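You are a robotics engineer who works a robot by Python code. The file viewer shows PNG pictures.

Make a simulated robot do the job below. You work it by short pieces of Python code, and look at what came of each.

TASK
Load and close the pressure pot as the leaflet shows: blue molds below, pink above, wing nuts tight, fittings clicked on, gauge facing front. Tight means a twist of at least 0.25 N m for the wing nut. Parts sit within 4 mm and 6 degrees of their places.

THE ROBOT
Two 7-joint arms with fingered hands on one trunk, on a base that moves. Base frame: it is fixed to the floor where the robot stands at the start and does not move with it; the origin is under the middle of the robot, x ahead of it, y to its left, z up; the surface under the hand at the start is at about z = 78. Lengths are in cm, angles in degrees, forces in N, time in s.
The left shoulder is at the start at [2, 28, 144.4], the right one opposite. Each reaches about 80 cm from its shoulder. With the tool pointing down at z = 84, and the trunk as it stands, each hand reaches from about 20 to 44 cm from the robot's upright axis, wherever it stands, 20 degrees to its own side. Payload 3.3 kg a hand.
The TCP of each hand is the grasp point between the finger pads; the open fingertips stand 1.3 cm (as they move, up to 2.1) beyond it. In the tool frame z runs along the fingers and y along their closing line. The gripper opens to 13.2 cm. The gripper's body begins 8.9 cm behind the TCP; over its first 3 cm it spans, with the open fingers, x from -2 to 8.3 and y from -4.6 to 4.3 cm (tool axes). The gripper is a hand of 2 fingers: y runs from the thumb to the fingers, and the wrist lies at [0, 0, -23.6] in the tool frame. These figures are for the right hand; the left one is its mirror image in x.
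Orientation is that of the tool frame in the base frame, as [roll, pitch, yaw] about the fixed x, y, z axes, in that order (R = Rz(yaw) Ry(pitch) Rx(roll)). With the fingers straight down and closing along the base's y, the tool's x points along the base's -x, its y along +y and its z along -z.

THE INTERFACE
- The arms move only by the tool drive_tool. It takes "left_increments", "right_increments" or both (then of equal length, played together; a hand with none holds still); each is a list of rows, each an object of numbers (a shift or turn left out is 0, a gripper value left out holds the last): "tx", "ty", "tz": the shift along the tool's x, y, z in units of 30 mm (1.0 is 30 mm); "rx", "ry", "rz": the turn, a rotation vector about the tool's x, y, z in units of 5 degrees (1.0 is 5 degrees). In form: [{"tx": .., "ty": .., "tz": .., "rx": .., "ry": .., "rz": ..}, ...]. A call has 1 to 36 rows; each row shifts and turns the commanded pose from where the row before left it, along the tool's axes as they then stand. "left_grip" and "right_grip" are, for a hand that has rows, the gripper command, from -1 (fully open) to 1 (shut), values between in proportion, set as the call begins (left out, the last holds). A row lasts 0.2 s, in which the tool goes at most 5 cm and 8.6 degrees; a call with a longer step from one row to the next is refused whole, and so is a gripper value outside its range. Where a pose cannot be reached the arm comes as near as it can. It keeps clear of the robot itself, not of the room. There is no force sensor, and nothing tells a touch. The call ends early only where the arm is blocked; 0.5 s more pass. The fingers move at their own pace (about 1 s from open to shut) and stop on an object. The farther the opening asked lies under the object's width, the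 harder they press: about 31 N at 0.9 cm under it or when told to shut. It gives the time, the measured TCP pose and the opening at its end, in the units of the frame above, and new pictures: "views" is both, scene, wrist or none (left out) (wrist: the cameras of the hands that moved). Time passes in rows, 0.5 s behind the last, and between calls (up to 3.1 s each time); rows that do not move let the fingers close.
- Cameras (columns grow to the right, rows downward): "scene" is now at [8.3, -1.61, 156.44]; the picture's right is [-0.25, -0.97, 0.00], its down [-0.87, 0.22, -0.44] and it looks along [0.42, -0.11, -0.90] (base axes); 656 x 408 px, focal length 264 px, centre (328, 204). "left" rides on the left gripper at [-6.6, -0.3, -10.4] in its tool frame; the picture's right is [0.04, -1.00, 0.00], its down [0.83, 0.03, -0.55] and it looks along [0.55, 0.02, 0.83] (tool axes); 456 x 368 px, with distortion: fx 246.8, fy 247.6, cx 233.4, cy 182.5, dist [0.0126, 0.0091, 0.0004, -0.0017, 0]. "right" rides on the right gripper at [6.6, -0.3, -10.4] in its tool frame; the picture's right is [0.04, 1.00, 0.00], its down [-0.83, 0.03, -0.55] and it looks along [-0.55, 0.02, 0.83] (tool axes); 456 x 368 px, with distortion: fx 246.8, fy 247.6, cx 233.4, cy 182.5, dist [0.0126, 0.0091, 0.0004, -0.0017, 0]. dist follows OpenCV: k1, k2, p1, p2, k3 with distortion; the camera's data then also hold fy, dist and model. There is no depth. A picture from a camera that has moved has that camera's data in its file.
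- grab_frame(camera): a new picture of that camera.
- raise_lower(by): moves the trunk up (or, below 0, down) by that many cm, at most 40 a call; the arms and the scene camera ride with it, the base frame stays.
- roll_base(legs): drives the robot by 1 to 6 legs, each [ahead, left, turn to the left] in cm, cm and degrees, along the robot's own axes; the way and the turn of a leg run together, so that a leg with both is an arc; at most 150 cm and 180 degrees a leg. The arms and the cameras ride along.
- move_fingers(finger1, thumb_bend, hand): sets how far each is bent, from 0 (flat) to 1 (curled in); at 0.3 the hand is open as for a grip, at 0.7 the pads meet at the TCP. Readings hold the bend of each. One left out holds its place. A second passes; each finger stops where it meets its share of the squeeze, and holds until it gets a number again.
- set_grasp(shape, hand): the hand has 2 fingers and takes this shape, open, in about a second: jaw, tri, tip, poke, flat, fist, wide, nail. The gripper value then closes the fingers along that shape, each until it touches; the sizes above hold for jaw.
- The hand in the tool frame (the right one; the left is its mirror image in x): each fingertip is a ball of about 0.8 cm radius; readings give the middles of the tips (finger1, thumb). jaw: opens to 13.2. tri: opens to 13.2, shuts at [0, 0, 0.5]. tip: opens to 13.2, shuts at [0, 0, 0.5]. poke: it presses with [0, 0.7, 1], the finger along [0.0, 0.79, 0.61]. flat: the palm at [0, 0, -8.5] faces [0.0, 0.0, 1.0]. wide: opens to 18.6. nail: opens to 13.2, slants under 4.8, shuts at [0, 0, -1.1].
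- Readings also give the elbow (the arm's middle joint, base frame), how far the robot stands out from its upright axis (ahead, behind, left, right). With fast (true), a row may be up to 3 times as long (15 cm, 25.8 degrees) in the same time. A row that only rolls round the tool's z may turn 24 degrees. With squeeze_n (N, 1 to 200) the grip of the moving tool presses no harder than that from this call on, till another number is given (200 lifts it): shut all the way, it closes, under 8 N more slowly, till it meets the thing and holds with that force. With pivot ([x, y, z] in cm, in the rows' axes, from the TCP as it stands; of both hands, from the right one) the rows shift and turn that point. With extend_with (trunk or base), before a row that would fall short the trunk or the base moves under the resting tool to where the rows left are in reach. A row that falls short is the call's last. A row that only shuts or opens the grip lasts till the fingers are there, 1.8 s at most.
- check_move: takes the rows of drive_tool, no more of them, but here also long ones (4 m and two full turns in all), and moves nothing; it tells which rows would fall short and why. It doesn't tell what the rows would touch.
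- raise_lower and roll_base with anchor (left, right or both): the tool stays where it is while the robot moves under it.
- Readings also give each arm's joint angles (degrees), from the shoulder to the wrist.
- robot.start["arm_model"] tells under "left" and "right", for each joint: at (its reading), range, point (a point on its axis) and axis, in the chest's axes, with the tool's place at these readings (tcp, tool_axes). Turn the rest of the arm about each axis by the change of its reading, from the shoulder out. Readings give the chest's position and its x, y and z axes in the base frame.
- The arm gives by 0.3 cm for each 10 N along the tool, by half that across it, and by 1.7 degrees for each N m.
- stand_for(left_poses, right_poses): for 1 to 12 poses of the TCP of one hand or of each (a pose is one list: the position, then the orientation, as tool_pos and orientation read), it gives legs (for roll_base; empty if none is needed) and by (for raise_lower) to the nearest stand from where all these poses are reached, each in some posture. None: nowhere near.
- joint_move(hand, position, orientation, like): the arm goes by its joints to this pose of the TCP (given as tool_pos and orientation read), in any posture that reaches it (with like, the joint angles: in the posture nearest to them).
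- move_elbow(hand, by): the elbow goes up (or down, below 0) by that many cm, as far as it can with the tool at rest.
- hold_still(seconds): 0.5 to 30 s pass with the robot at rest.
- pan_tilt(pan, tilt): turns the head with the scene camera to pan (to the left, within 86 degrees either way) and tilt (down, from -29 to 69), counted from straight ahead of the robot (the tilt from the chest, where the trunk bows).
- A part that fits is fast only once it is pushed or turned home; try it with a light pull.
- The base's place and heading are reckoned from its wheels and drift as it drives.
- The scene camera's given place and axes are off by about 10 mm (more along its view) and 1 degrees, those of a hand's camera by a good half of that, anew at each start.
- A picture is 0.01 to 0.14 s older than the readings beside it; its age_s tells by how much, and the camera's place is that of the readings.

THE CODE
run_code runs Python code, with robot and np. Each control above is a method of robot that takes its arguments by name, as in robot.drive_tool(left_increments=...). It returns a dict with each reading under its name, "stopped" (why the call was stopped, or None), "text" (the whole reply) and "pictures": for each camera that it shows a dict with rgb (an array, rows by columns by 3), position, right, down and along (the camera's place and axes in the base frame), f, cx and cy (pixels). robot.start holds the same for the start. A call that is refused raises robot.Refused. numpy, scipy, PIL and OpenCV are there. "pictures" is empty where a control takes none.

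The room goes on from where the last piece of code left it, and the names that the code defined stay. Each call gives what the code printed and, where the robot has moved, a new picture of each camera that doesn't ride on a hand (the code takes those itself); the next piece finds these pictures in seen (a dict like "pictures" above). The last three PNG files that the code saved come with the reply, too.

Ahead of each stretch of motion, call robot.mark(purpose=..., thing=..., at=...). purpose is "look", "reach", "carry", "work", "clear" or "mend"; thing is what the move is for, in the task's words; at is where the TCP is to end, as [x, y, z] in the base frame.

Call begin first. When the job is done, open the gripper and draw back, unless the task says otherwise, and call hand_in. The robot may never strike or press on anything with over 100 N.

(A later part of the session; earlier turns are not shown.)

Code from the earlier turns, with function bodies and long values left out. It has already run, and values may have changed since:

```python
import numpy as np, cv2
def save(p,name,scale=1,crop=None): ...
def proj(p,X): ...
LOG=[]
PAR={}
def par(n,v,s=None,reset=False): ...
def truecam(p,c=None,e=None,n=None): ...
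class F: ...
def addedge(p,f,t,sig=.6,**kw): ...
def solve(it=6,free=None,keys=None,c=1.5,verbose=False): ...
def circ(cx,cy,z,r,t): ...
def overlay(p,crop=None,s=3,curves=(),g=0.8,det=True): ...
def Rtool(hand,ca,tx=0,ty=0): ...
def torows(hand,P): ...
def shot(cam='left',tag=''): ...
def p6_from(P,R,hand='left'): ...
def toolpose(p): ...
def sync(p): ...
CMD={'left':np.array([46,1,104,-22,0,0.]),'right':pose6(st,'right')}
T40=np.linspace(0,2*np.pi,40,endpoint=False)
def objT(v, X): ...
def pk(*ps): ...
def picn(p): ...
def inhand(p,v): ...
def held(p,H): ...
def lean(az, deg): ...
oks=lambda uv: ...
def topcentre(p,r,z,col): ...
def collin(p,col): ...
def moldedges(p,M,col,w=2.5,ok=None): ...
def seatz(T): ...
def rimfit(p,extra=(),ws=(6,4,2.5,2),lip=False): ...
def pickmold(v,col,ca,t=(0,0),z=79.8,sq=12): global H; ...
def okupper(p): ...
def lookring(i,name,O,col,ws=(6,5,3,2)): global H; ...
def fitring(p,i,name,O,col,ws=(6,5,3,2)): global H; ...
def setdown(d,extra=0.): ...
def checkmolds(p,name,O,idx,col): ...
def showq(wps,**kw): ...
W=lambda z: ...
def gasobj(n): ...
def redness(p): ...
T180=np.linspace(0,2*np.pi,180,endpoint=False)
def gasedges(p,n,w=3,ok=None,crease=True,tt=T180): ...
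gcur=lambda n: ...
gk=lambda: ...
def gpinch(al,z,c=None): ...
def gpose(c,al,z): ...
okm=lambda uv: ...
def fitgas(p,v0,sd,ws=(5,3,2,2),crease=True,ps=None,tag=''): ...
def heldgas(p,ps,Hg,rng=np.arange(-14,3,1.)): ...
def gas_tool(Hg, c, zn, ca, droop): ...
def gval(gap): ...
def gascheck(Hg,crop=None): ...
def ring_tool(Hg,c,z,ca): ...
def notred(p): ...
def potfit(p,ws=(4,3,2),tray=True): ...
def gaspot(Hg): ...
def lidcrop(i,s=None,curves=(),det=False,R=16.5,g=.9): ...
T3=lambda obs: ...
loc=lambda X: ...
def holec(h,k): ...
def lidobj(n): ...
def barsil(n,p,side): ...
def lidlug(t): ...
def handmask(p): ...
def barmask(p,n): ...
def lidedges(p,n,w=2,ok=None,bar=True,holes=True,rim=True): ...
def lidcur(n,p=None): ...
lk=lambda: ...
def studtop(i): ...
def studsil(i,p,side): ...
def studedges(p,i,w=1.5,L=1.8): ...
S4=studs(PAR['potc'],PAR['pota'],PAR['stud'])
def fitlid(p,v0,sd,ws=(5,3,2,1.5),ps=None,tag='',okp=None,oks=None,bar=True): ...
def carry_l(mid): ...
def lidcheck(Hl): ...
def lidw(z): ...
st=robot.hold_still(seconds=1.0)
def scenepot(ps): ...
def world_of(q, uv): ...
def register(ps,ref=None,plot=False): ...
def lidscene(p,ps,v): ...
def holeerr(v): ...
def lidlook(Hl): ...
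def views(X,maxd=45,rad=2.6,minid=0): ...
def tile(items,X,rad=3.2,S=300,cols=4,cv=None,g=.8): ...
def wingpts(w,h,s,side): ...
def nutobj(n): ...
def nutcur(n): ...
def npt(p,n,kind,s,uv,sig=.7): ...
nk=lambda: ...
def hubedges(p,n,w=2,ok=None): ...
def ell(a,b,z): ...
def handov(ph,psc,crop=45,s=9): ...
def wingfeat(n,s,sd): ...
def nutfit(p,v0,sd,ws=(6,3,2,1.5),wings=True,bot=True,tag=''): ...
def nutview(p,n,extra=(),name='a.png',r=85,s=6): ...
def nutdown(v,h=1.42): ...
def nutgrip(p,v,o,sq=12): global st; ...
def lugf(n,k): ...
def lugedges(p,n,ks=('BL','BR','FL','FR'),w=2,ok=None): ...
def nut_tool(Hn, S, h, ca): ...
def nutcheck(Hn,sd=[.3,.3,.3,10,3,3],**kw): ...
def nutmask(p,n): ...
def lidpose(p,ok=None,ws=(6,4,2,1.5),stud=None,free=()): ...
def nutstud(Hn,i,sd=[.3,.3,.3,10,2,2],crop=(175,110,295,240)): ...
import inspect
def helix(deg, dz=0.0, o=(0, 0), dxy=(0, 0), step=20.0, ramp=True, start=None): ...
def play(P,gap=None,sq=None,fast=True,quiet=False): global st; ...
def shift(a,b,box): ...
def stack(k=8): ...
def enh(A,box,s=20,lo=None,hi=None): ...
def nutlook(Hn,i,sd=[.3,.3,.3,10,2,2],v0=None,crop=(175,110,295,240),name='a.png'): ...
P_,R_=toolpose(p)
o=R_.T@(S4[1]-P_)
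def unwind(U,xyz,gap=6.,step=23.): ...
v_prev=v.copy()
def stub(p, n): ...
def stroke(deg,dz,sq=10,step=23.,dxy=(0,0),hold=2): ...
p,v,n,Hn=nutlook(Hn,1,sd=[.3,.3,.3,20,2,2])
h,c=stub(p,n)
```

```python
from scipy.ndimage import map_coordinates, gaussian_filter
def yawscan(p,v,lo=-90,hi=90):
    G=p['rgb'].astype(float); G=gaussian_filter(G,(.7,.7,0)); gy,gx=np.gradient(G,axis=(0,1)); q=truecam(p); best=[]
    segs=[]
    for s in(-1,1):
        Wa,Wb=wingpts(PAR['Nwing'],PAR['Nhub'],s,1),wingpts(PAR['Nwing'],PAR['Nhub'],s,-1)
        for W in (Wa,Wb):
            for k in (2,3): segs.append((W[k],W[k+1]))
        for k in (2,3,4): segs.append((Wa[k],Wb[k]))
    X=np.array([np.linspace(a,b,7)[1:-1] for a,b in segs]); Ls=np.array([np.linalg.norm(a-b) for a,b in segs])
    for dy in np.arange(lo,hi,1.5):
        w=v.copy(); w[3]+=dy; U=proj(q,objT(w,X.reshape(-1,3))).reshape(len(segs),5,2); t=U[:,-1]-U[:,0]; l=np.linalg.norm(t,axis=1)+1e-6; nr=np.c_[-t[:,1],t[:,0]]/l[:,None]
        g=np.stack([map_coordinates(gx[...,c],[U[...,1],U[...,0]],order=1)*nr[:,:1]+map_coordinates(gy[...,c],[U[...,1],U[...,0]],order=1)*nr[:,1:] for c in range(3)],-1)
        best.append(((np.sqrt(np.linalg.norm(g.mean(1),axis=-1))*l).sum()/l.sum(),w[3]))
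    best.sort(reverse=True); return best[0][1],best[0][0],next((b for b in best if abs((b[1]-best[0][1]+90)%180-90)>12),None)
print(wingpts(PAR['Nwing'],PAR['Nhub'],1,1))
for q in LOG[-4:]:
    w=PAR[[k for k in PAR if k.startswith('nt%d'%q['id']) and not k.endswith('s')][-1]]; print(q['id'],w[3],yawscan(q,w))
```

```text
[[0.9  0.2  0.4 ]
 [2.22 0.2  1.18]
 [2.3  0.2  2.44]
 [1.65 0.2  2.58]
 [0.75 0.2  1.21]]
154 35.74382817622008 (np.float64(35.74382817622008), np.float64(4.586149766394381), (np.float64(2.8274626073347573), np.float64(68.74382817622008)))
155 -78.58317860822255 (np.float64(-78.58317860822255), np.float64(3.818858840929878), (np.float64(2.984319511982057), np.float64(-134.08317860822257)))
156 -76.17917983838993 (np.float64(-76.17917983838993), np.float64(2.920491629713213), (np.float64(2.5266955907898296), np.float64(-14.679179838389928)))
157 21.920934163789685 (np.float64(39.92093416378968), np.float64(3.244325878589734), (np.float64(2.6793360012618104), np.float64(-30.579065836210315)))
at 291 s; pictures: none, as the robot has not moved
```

```python
def nutlook(Hn,i,sd=[.3,.3,.3,10,2,2],v0=None,crop=None,name='a.png',scan=(-90,90),r=62):
    p=shot(); v=(held(p,Hn) if v0 is None else v0).copy()
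    v,n=nutfit(p,v,sd,ws=(5,3,2),wings=False); v[3]=yawscan(p,v,*scan)[0]
    v,n=nutfit(p,v,[.3,.3,.3,4,2,2],ws=(2,1.5),tag='a'); H2=inhand(p,v); lidpose(p,ok=nutmask(p,n))
    v,n=nutfit(p,held(p,H2),[.3,.3,.3,4,2,2],ws=(2,1.5,1.5),tag='b'); H2=inhand(p,v); c=truecam(p)['position']; rr=v[:3]-c
    k=((S4[i][:2]-c[:2])@rr[:2])/(rr[:2]@rr[:2]); vz=c+k*rr; P_,R_=toolpose(p); h,cs=stub(p,n)
    print('nut',v,'off',(v[:2]-S4[i][:2]),'| above lid: axis %.2f size %.2f stub %.2f'%(vz[2]-92.93,v[2]-92.93,1.51-h),'\n   tcp',p6_from(P_,R_),'in hand',H2[0],'wing %.1f'%np.degrees(np.arctan2(H2[1][1,0],H2[1][0,0])))
    kk=('BL','BR','FL','FR')[i]; u=proj(truecam(p),objT(v,np.array([0,0,1.2])))
    save(overlay(p,crop or (u[0]-r,u[1]-r,u[0]+r,u[1]+r),8,curves=nutcur(n)+[cs,lugf('lidp',kk)(np.linspace(-1.5,1.5,24)),lidobj('lidp')['rim'](T180)],g=.8,det=False),name); return p,v,n,H2
v_prev=np.r_[S4[1][:2],93.38,39.9,0,0]
print(CMD['left'])
unwind(322,[S4[1][0],S4[1][1],95.65],gap=7.5)
p,v,n,Hn=nutlook(Hn,1,v0=v_prev,scan=(-30,30)); print(st['left_fingertips'],st['left_joint angles'])
save(overlay(p,(0,0,456,368),2,curves=[],g=.8,det=False),'b.png')
```

```text
[  42.05  -21.04   94.69 -118.99   -0.     -0.  ]
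rows 16 t 3.6 stopped None gap 7.62 q7 154.1 read-cmd [-0.14 -0.07 -0.01  0.22  0.14  0.17]
nut [ 42.05 -21.05  93.35  43.82  -0.87   0.52] off [ 0.   -0.02] | above lid: axis 0.42 size 0.42 stub 0.43 
   tcp [ 41.97 -21.04  95.68 203.25   0.08   0.23] in hand [0.08 0.06 2.32] wing -20.6
[[-0.03, 4.61, 0.43], [0.02, -4.67, 0.51]] [66.0, 45.2, -91.2, 96.8, -73.3, -18.8, 154.1]
at 294 s; pictures: scene, a.png, b.png
```

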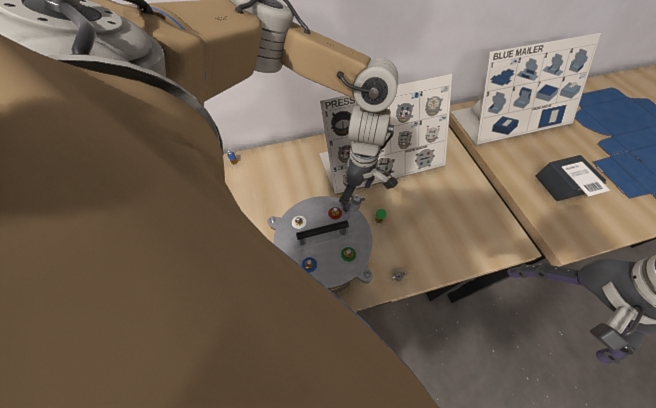

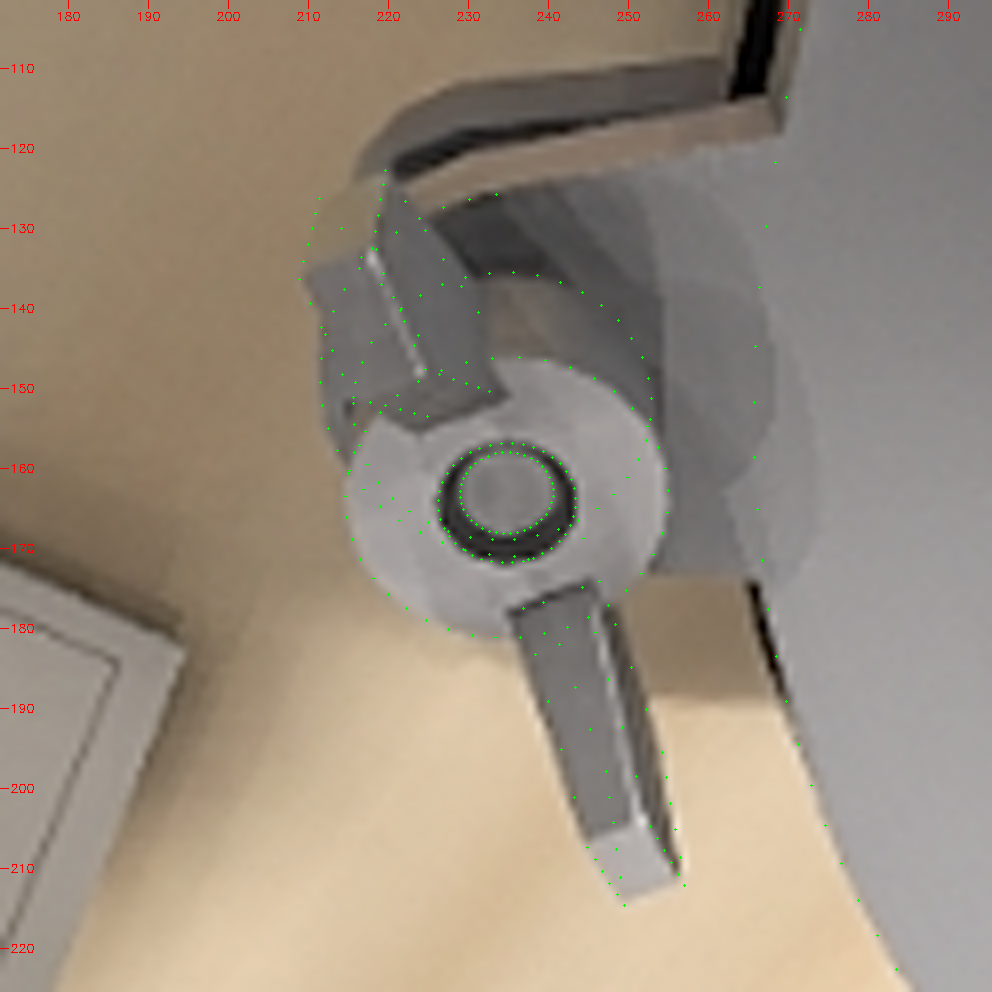

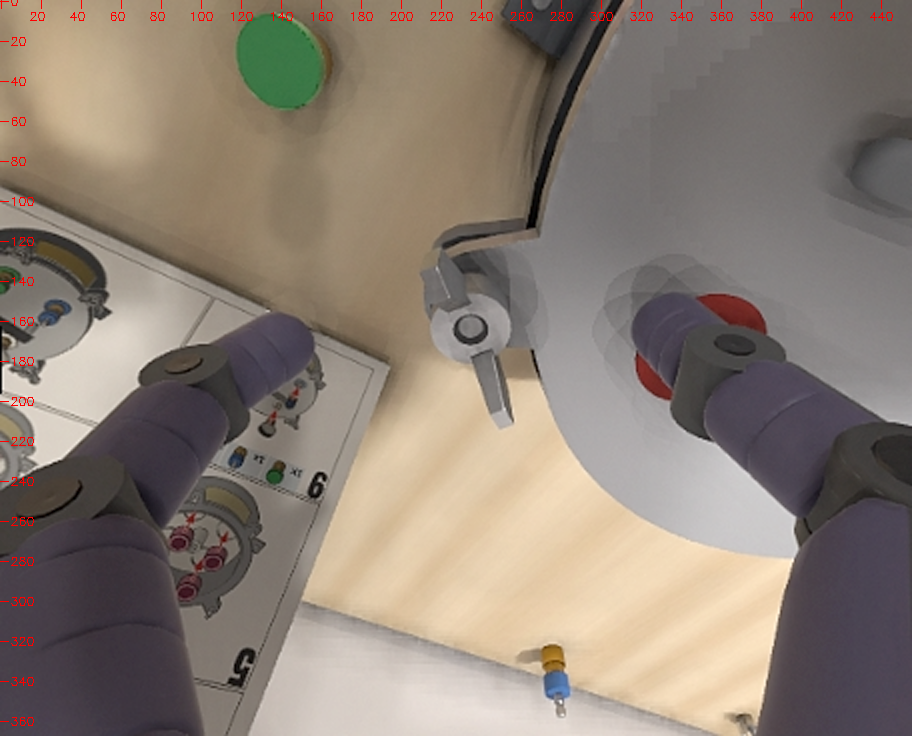

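```python
def spinpath(i,az_end,z0,z1,tip=(0,-4.67,.5),R=2.2,step=30.,az0=None,r0=None,c0=None):
    c0=(CMD['left'] if c0 is None else c0).copy(); off=Rtool('left',*c0[3:])@np.array(tip); b=c0[:2]+off[:2]-S4[i][:2]
    r=np.linalg.norm(b); a=np.degrees(np.arctan2(b[1],b[0])); a=a if az0 is None else az0+(a-az0+180)%360-180
    A=[(r,a)]
    if r>R+.8: A+=[(R+(r-R)*.62,a),(R+(r-R)*.18,a-6),(R,a-24)]
    a=A[-1][1]; n=int(np.ceil((a-az_end)/step+.4)); w=np.ones(n); w[-1]=.6
    if len(A)==1: w[0]=.6
    A+=[(R,a+(az_end-a)*f) for f in np.cumsum(w)/w.sum()]; P=[]
    for k,(r,a) in enumerate(A):
        c=c0.copy(); c[:2]=S4[i][:2]+r*np.array([np.cos(np.radians(a)),np.sin(np.radians(a))])-off[:2]
        zz=z0+(z1-z0)*k/(len(A)-1); c[2]=c0[2]+(zz-c0[2])*min(1,k/2); P.append(c)
    return np.array(P)
P=spinpath(1,74-720,95.7,95.5); print(len(P)); print(robot.check_move(left_increments=torows('left',P))['text'])
play(P,fast=False)
v_prev=v.copy(); v_prev[2]-=.25
p,v,n,Hn=nutlook(Hn,1,v0=v_prev,scan=(-90,90)); print(st['left_fingertips'],st['left_joint angles'])
save(overlay(p,(0,0,456,368),2,curves=[],g=.8,det=False),'b.png')
```

```text
29
every row is in reach
left fingertips at the last pose, as now bent (base frame): [[46.2, -27.4, 95.1], [42.6, -18.9, 95.0]]
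rows 28 t 6.1 stopped None gap 7.75 q7 145.9 read-cmd [-0.    0.15  0.1   0.12  0.24  0.21]
nut [ 42.08 -21.05  93.1   60.56  -0.05  -0.02] off [ 0.03 -0.01] | above lid: axis 0.19 size 0.17 stub 0.19 
   tcp [ 44.49 -23.06  95.46 203.07   0.21   0.24] in hand [-1.42 -2.79  2.38] wing -37.5
[[-0.03, 4.61, 0.43], [-0.06, -5.06, 0.39]] [66.7, 45.1, -90.7, 88.5, -71.7, -15.8, 145.9]
at 301 s; pictures: scene, a.png, b.png
```

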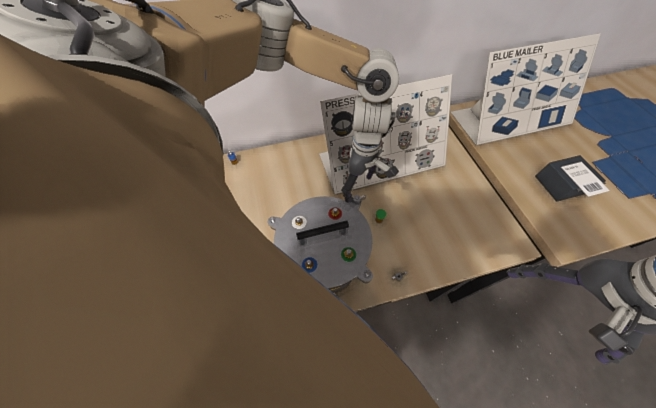

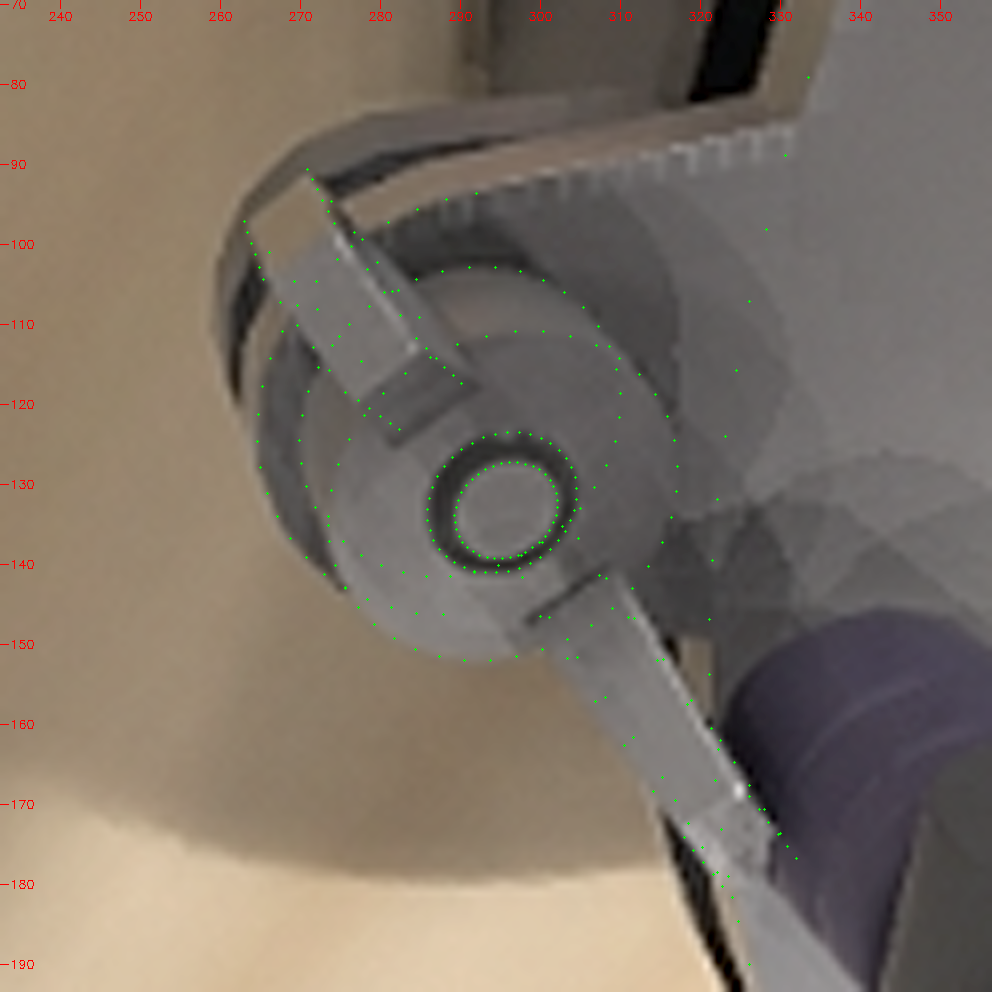

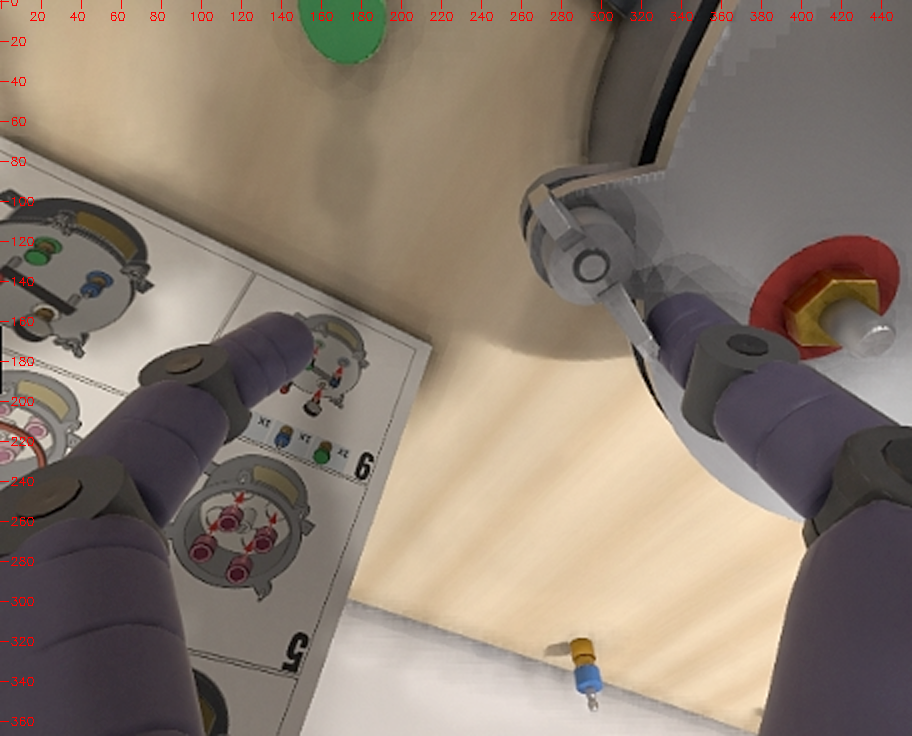

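```python
def centre_after(P,i,z):
    a=P[-1].copy(); e=a.copy(); e[:3]=[S4[i][0],S4[i][1],z]; m=(a+e)/2; m[2]=a[2]*.8+z*.2
    return np.r_[P,[a],[m],[e]]
P=spinpath(1,74-360,95.5,95.4,az0=74); P=centre_after(P,1,94.7); print(len(P))
play(P,fast=False)
v_prev=v.copy(); v_prev[2]-=.12
p,v,n,Hn=nutlook(Hn,1,v0=v_prev,scan=(-90,90)); print(st['left_fingertips'],st['left_joint angles'])
```

```text
17
rows 16 t 4.0 stopped None gap 7.57 q7 152.2 read-cmd [-0.26 -0.17  0.16  0.02  0.15  0.17]
nut [ 42.07 -21.07  92.99  65.37  -1.65   0.38] off [ 0.02 -0.04] | above lid: axis 0.06 size 0.06 stub 0.13 
   tcp [ 41.8  -21.11  94.79 203.07   0.07   0.22] in hand [0.27 0.07 1.8 ] wing -42.3
[[-0.03, 4.61, 0.43], [-0.03, -4.55, 0.49]] [64.1, 44.3, -90.6, 94.8, -72.0, -19.9, 152.2]
at 304 s; pictures: scene, a.png
```

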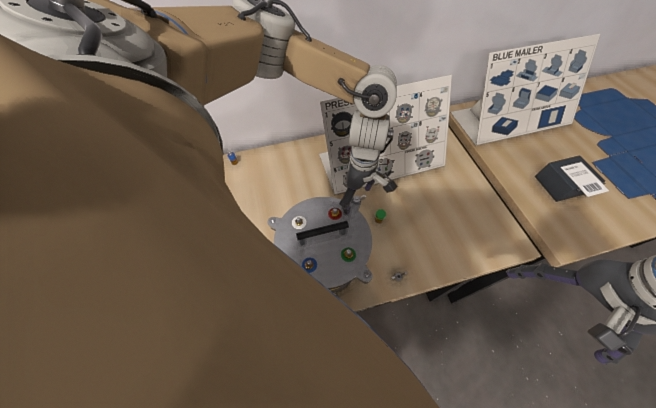

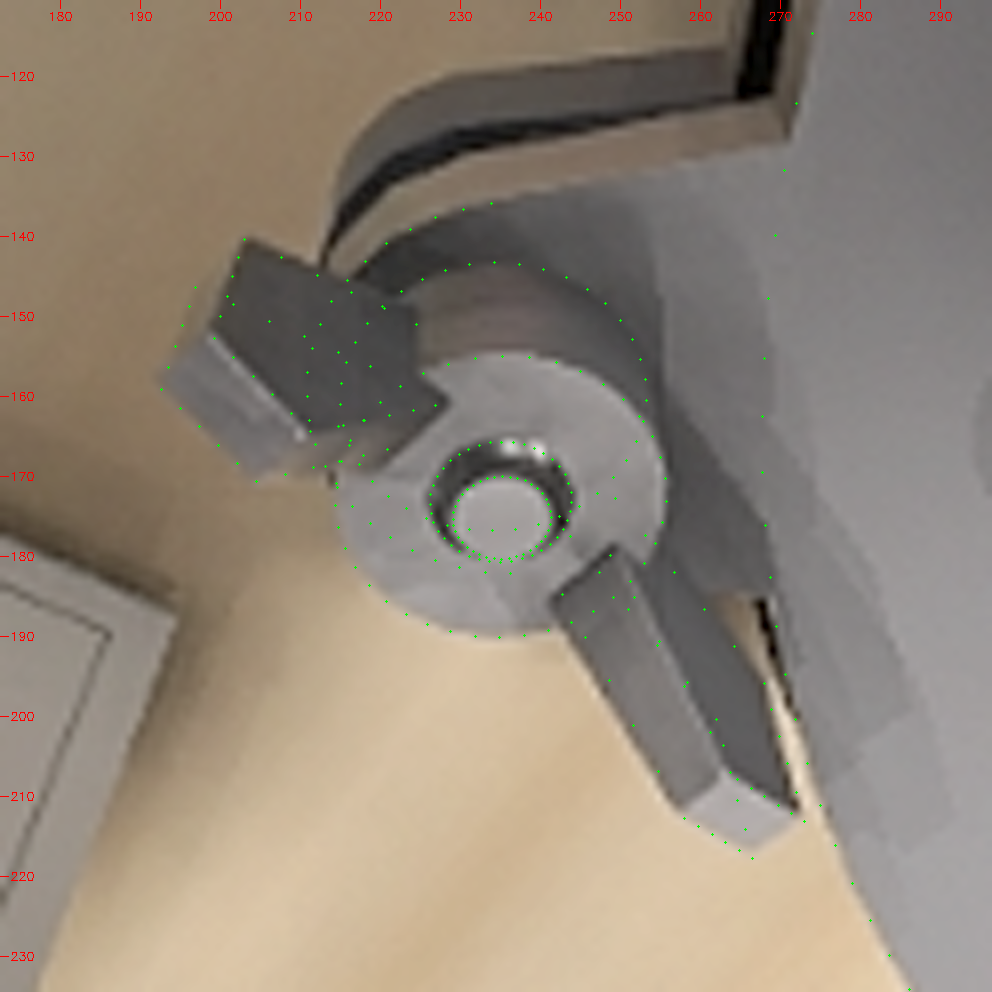

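```python
def stroke(deg,dz=0.,shift3=(0,0,0),sq=12,step=20.,hold=3):
    c0=CMD['left'].copy(); H=[c0+np.r_[np.array(shift3)*min(1,k/2),-.5*k,0,0] for k in range(hold+1)]
    P=helix(-(deg-.5*hold),dz,step=step,start=H[-1]); play(np.r_[H[:-1],P],gap=0,sq=sq)
def tq(i,scan=(-30,30)):
    global p,v,n,Hn
    p,v,n,Hn=nutlook(Hn,i,scan=scan); print('   tips',st['left_fingertips'],'gap',st['left_finger_gap'],'yaw seen-cmd %.2f'%((p6_from(*toolpose(p))[3]-CMD['left'][3]+180)%360-180),'pic',PAR[picn(p)])
stroke(130,0,(.17,.05,-.05))
Hn=(np.array([0,0,1.75]),Hn[1]); tq(1)
```

```text
rows 11 t 2.7 stopped None gap 2.28 q7 26.6 read-cmd [-0.18 -0.03  0.   -0.18 -0.1   0.35]
nut [ 42.09 -21.11  92.8  -48.29  -0.49  -1.16] off [ 0.04 -0.07] | above lid: axis -0.03 size -0.13 stub 0.04 
   tcp [ 42.14 -20.96  94.71  72.78  -0.06   0.27] in hand [ 0.15 -0.    1.91] wing -58.9
   tips [[-0.05, 1.49, 0.27], [0.02, -1.55, 0.26]] gap 2.28 yaw seen-cmd -0.23 pic [-0.06  0.06 -0.01  0.05  0.02 -0.01]
at 307 s; pictures: scene, a.png
```

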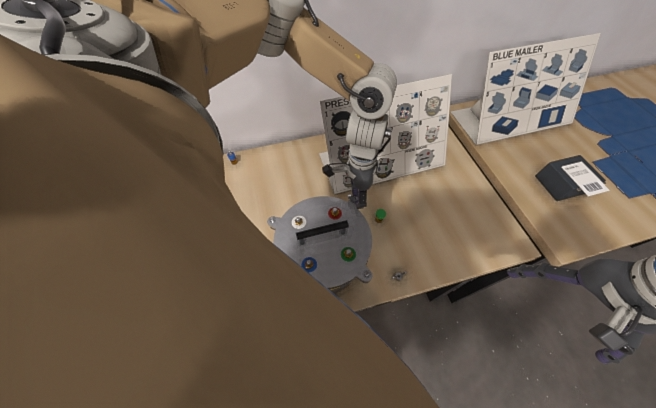

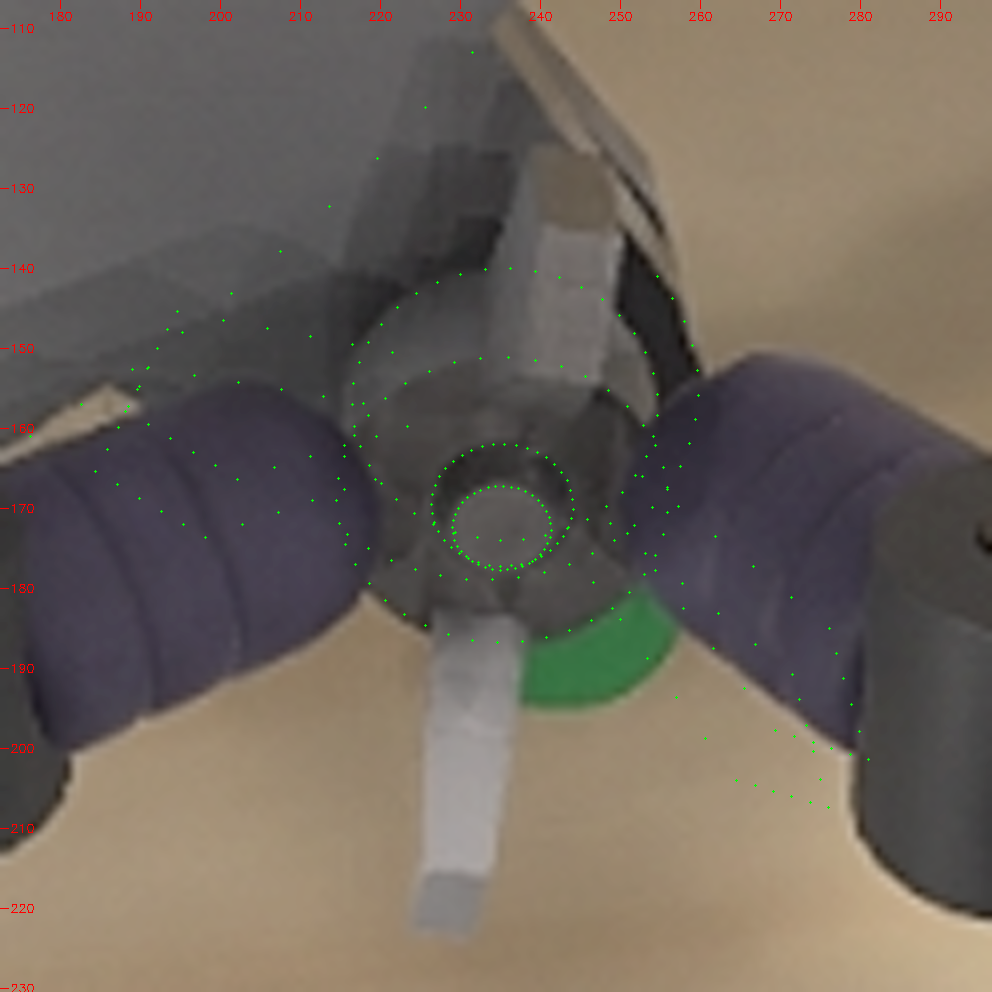

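```python
def refit(i,v0):
    global p,v,n,Hn
    p,v,n,Hn=nutlook(Hn,i,v0=v0,scan=(-90,90)); print('   tips',st['left_fingertips'],'gap',st['left_finger_gap'],'bend',st['left_bend'],'yaw seen-cmd %.2f'%((p6_from(*toolpose(p))[3]-CMD['left'][3]+180)%360-180),'pic',PAR[picn(p)])
refit(1,np.r_[S4[1][:2],92.95,63,0,0])
play(helix(-45,0,step=15))
refit(1,np.r_[S4[1][:2],92.95,63,0,0])
```

```text
nut [ 42.12 -21.    92.94  61.04   1.    -1.12] off [0.07 0.03] | above lid: axis -0.09 size 0.01 stub 0.07 
   tcp [ 42.14 -20.96  94.7   72.77  -0.06   0.27] in hand [ 0.04 -0.    1.76] wing -168.3
   tips [[-0.05, 1.49, 0.27], [0.02, -1.55, 0.26]] gap 2.28 bend [0.67, 0.64] yaw seen-cmd -0.24 pic [-0.06  0.06 -0.    0.05  0.03 -0.01]
rows 4 t 1.1 stopped None gap 2.14 q7 -16.4 read-cmd [-0.17 -0.01  0.04  0.12 -0.14  0.26]
nut [ 42.09 -20.99  92.92  18.61   0.62  -0.42] off [0.04 0.04] | above lid: axis -0.11 size -0.01 stub 0.08 
   tcp [ 42.15 -20.98  94.7   28.15  -0.12   0.14] in hand [0.05 0.01 1.78] wing -170.5
   tips [[-0.05, 1.49, 0.27], [0.02, -1.55, 0.26]] gap 2.14 bend [0.67, 0.64] yaw seen-cmd 0.14 pic [-0.15 -0.17  0.16 -0.05 -0.06  0.06]
at 308 s; pictures: scene, a.png
```

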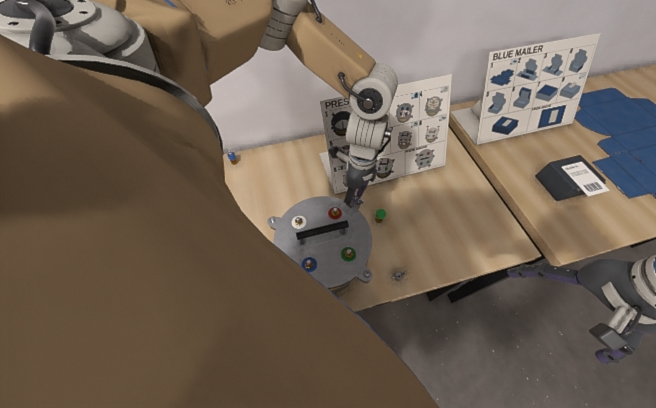

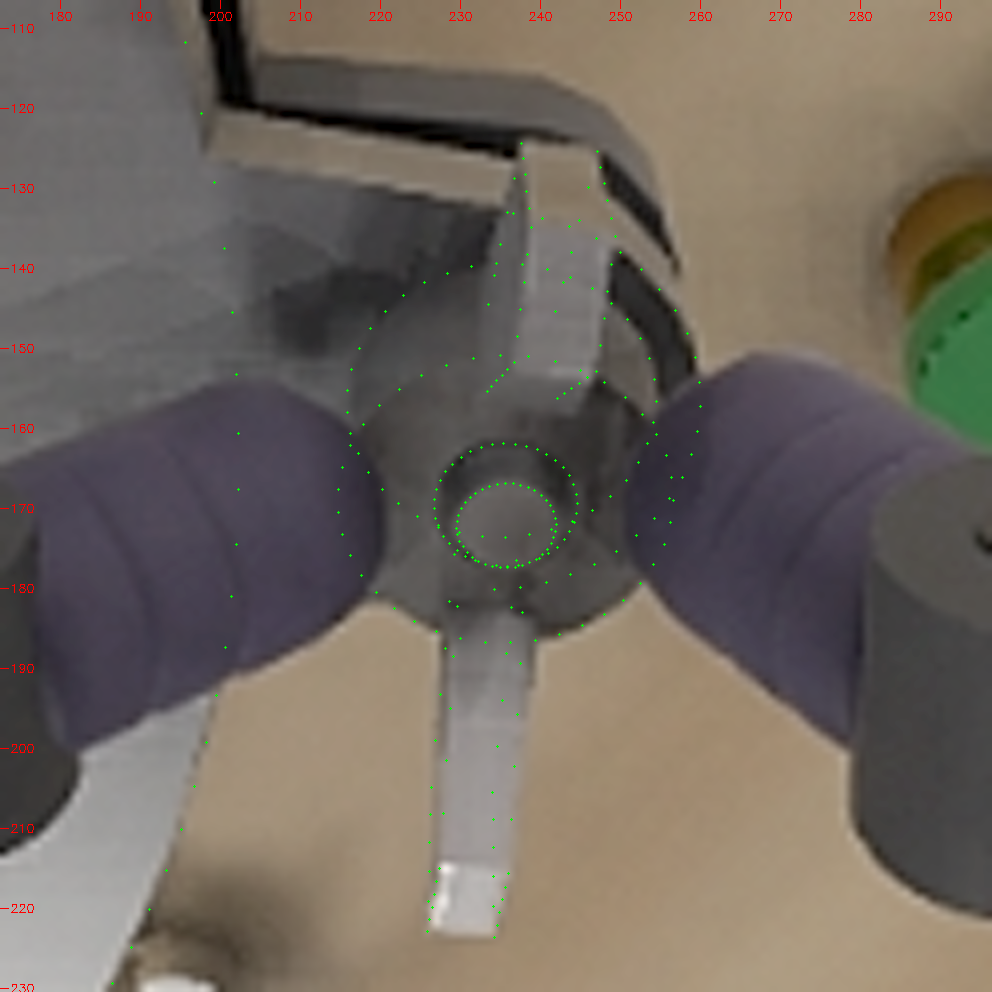

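```python
play(helix(-70,0,step=18))
refit(1,np.r_[S4[1][:2],92.95,-40,0,0])
```

```text
rows 5 t 1.4 stopped None gap 2.14 q7 -83.2 read-cmd [-0.17 -0.12  0.2   0.02 -0.07  0.07]
Traceback (most recent call last):
  File "code211", line 2, in <module>
    refit(1,np.r_[S4[1][:2],92.95,-40,0,0])
    ~~~~~^^^^^^^^^^^^^^^^^^^^^^^^^^^^^^^^^^
  File "code210", line 3, in refit
    p,v,n,Hn=nutlook(Hn,i,v0=v0,scan=(-90,90)); print('   tips',st['left_fingertips'],'gap',st['left_finger_gap'],'bend',st['left_bend'],'yaw seen-cmd %.2f'%((p6_from(*toolpose(p))[3]-CMD['left'][3]+180)%360-180),'pic',PAR[picn(p)])
             ~~~~~~~^^^^^^^^^^^^^^^^^^^^^^^^^^
  File "code206", line 6, in nutlook
    k=((S4[i][:2]-c[:2])@rr[:2])/(rr[:2]@rr[:2]); vz=c+k*rr; P_,R_=toolpose(p); h,cs=stub(p,n)
                                                                                     ~~~~^^^^^
  File "code204", line 7, in stub
    addedge(p,f,T40[far],w=w,thr=6,pol=-1,sig=.5); solve(3,free=[m],keys=[k for k in pk(p) if k[1].startswith(m)])
                                                   ~~~~~^^^^^^^^^^^^^^^^^^^^^^^^^^^^^^^^^^^^^^^^^^^^^^^^^^^^^^^^^^
ValueError: zero-size array to reduction operation maximum which has no identity
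at 310 s; pictures: scene
```

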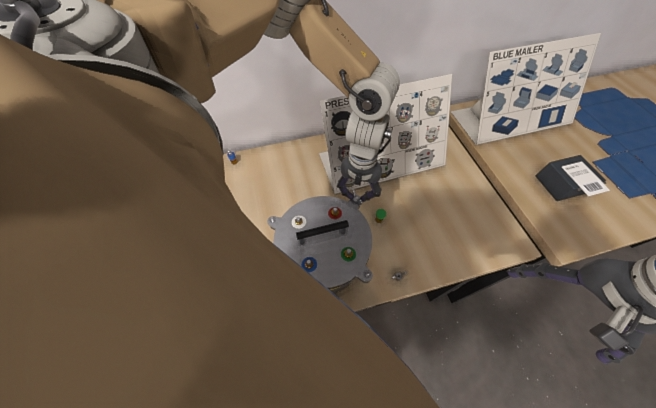

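```python
_stub0=stub
def stub(p,n):
    try: return _stub0(p,n)
    except Exception: return np.nan,np.zeros((1,3))+PAR[n][:3]
refit(1,np.r_[S4[1][:2],92.95,-40,0,0])
```

```text
nut [ 42.16 -21.14  93.36   1.71   2.35  -1.13] off [ 0.11 -0.11] | above lid: axis 0.14 size 0.43 stub 0.28 
   tcp [ 42.12 -21.03  94.86 -41.97  -0.28  -0.11] in hand [-0.09 -0.05  1.5 ] wing 136.3
   tips [[0.07, 1.52, 0.37], [0.05, -1.57, 0.28]] gap 2.14 bend [0.66, 0.64] yaw seen-cmd 0.02 pic [-0.01  0.05  0.15 -0.11 -0.15  0.12]
at 310 s; pictures: a.png
```

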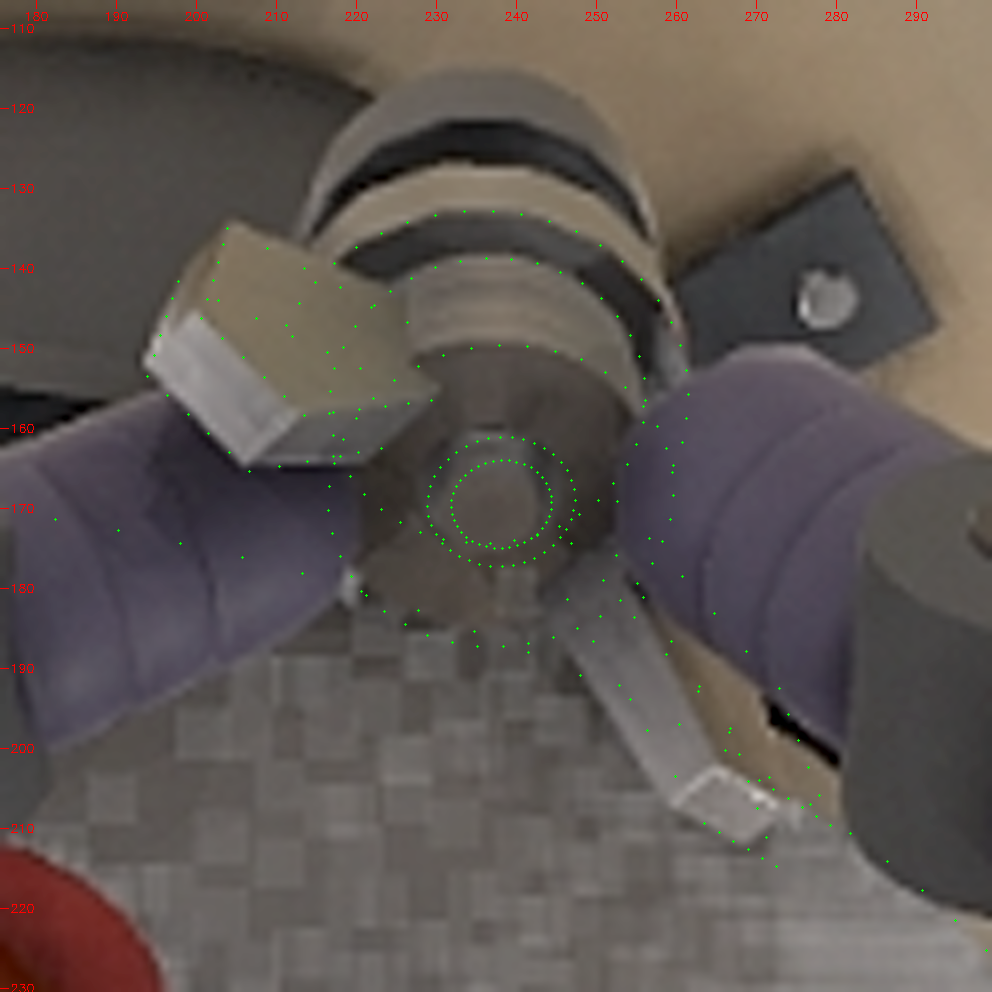

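```python
play(helix(-25,0,step=10))
refit(1,np.r_[S4[1][:2],92.95,-10,0,0]); print(st['left_orientation'],st['left_joint angles'])
```

```text
rows 4 t 1.3 stopped None gap 2.0 q7 -108.7 read-cmd [-0.19 -0.02  0.08  0.22 -0.08  0.18]
nut [ 42.07 -21.07  92.99  -9.46  -1.23  -1.09] off [ 0.02 -0.04] | above lid: axis -0.02 size 0.06 stub 0.08 
   tcp [ 42.09 -21.04  94.78 -66.91  -0.29   0.15] in hand [-0.02 -0.02  1.79] wing 122.5
   tips [[0.0, 1.32, 0.48], [0.05, -1.57, 0.28]] gap 2.0 bend [0.67, 0.64] yaw seen-cmd 0.08 pic [ 0.05  0.07 -0.09 -0.06 -0.06  0.02]
[-179.8, 0.0, 113.2] [84.0, 40.2, -124.3, 98.5, -52.4, -10.0, -108.7]
at 311 s; pictures: scene, a.png
```

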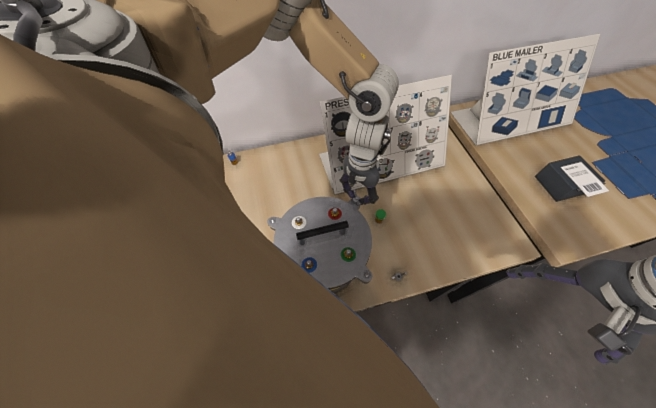

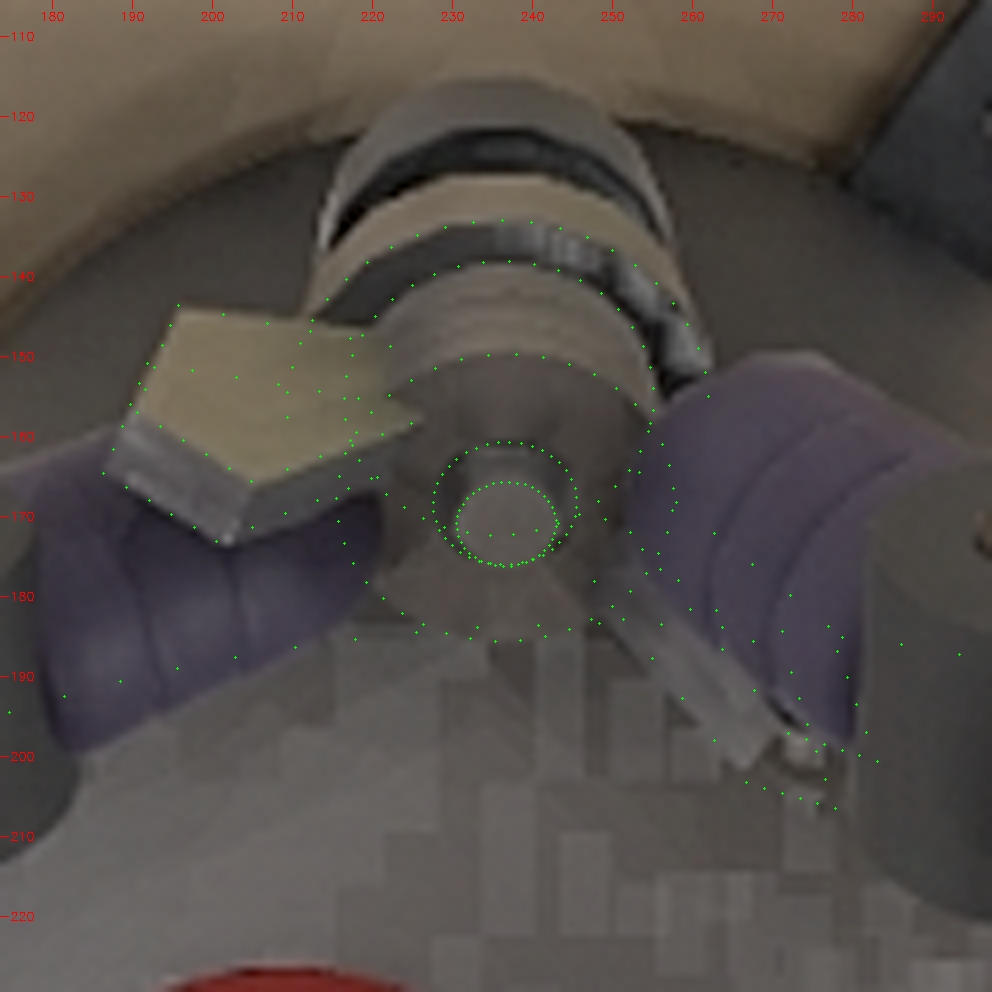

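```python
pA=p
play(helix(-20,0,step=10))
refit(1,np.r_[S4[1][:2],92.95,-20,0,0]); print(st['left_orientation'],st['left_joint angles'])
save(overlay(p,(0,0,456,368),2,curves=[],g=.8,det=False),'b.png')
```

```text
rows 3 t 1.0 stopped None gap 2.0 q7 -128.6 read-cmd [-0.2  -0.04  0.05  0.32 -0.11  0.19]
nut [ 42.06 -21.13  93.2  -27.66   0.92  -3.06] off [ 0.01 -0.1 ] | above lid: axis 0.09 size 0.27 stub 0.13 
   tcp [ 42.04 -21.04  94.75 -86.68  -0.35   0.17] in hand [-0.08  0.02  1.54] wing 121.0
   tips [[0.05, 1.5, 0.26], [0.05, -1.52, 0.3]] gap 2.0 bend [0.67, 0.64] yaw seen-cmd 0.31 pic [ 0.18  0.09 -0.02 -0.11 -0.03  0.11]
[-179.8, 0.1, 93.3] [84.0, 40.2, -124.0, 98.5, -52.6, -10.0, -128.6]
at 312 s; pictures: scene, a.png, b.png
```

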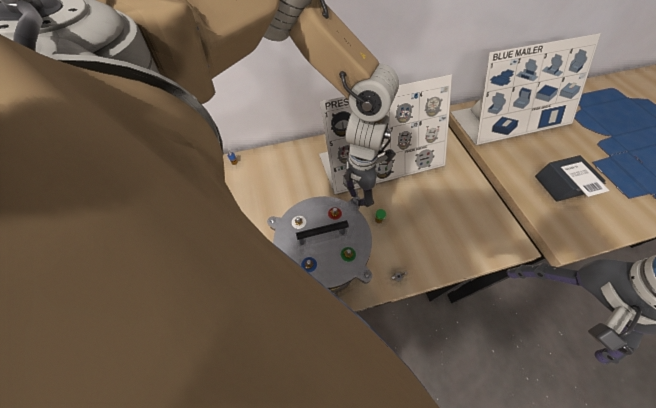

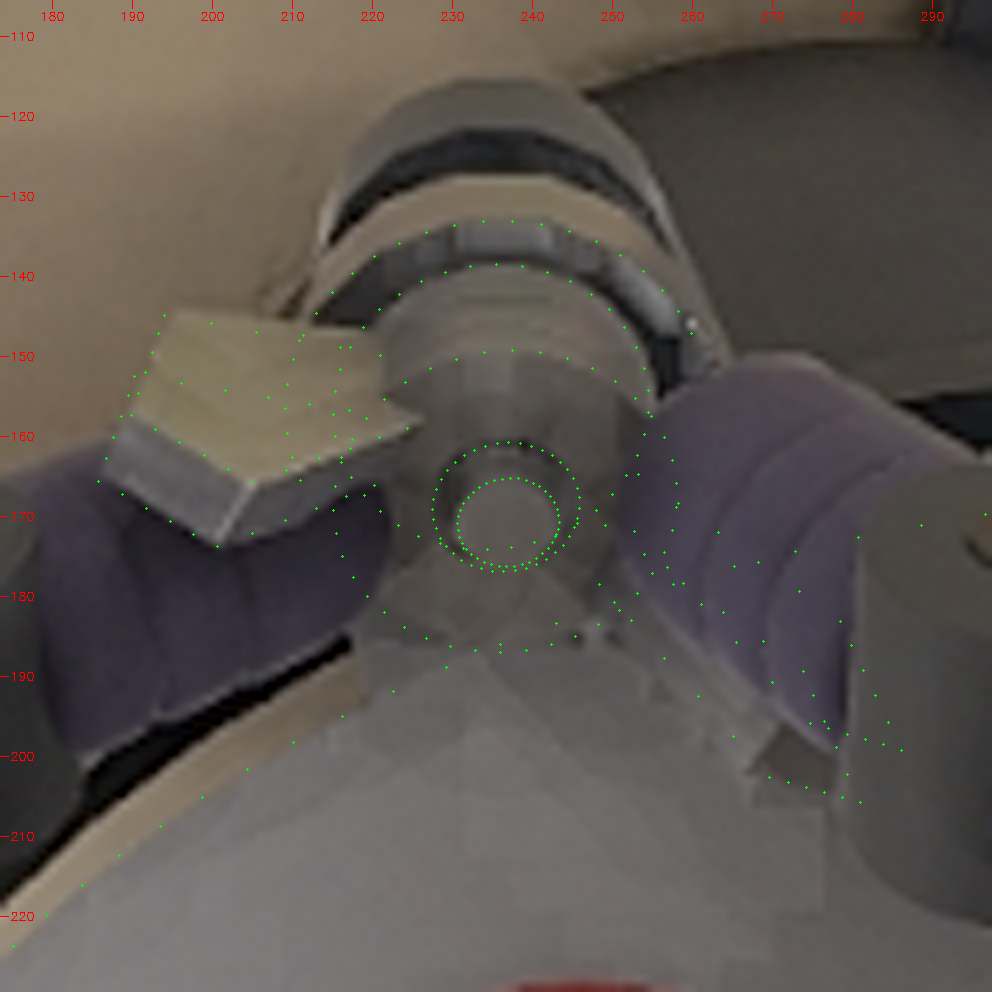

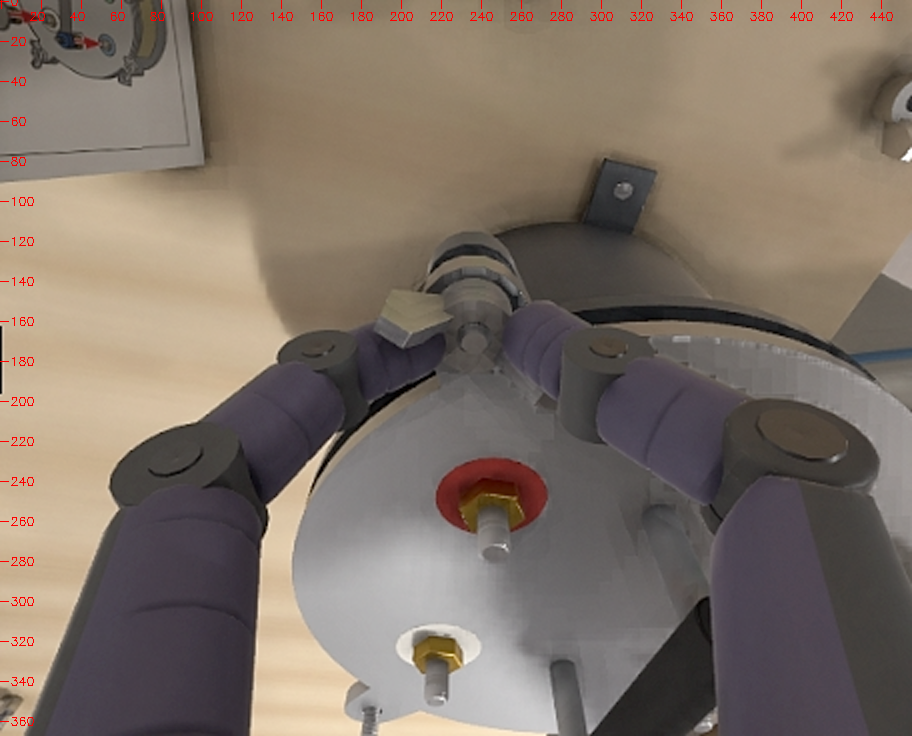

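```python
play(helix(-36,0,step=12))
refit(1,np.r_[S4[1][:2],92.95,-55,0,0]); print(st['left_orientation'],st['left_joint angles'])
```

```text
rows 4 t 1.2 stopped None gap 2.03 q7 -162.7 read-cmd [-0.18 -0.08  0.09  0.32 -0.2   0.25]
nut [ 42.02 -20.98  92.84 -63.23  -0.87   0.43] off [-0.03  0.05] | above lid: axis -0.04 size -0.09 stub 0.06 
   tcp [  42.    -21.02   94.7  -122.7    -0.59    0.31] in hand [ 0.06 -0.    1.86] wing 120.5
   tips [[0.05, 1.5, 0.26], [0.05, -1.52, 0.3]] gap 2.03 bend [0.67, 0.64] yaw seen-cmd 0.29 pic [ 0.18  0.14  0.17 -0.21  0.13  0.12]
[-179.9, 0.3, 57.3] [86.9, 38.6, -129.6, 99.1, -48.8, -8.7, -162.7]
at 313 s; pictures: scene, a.png
```

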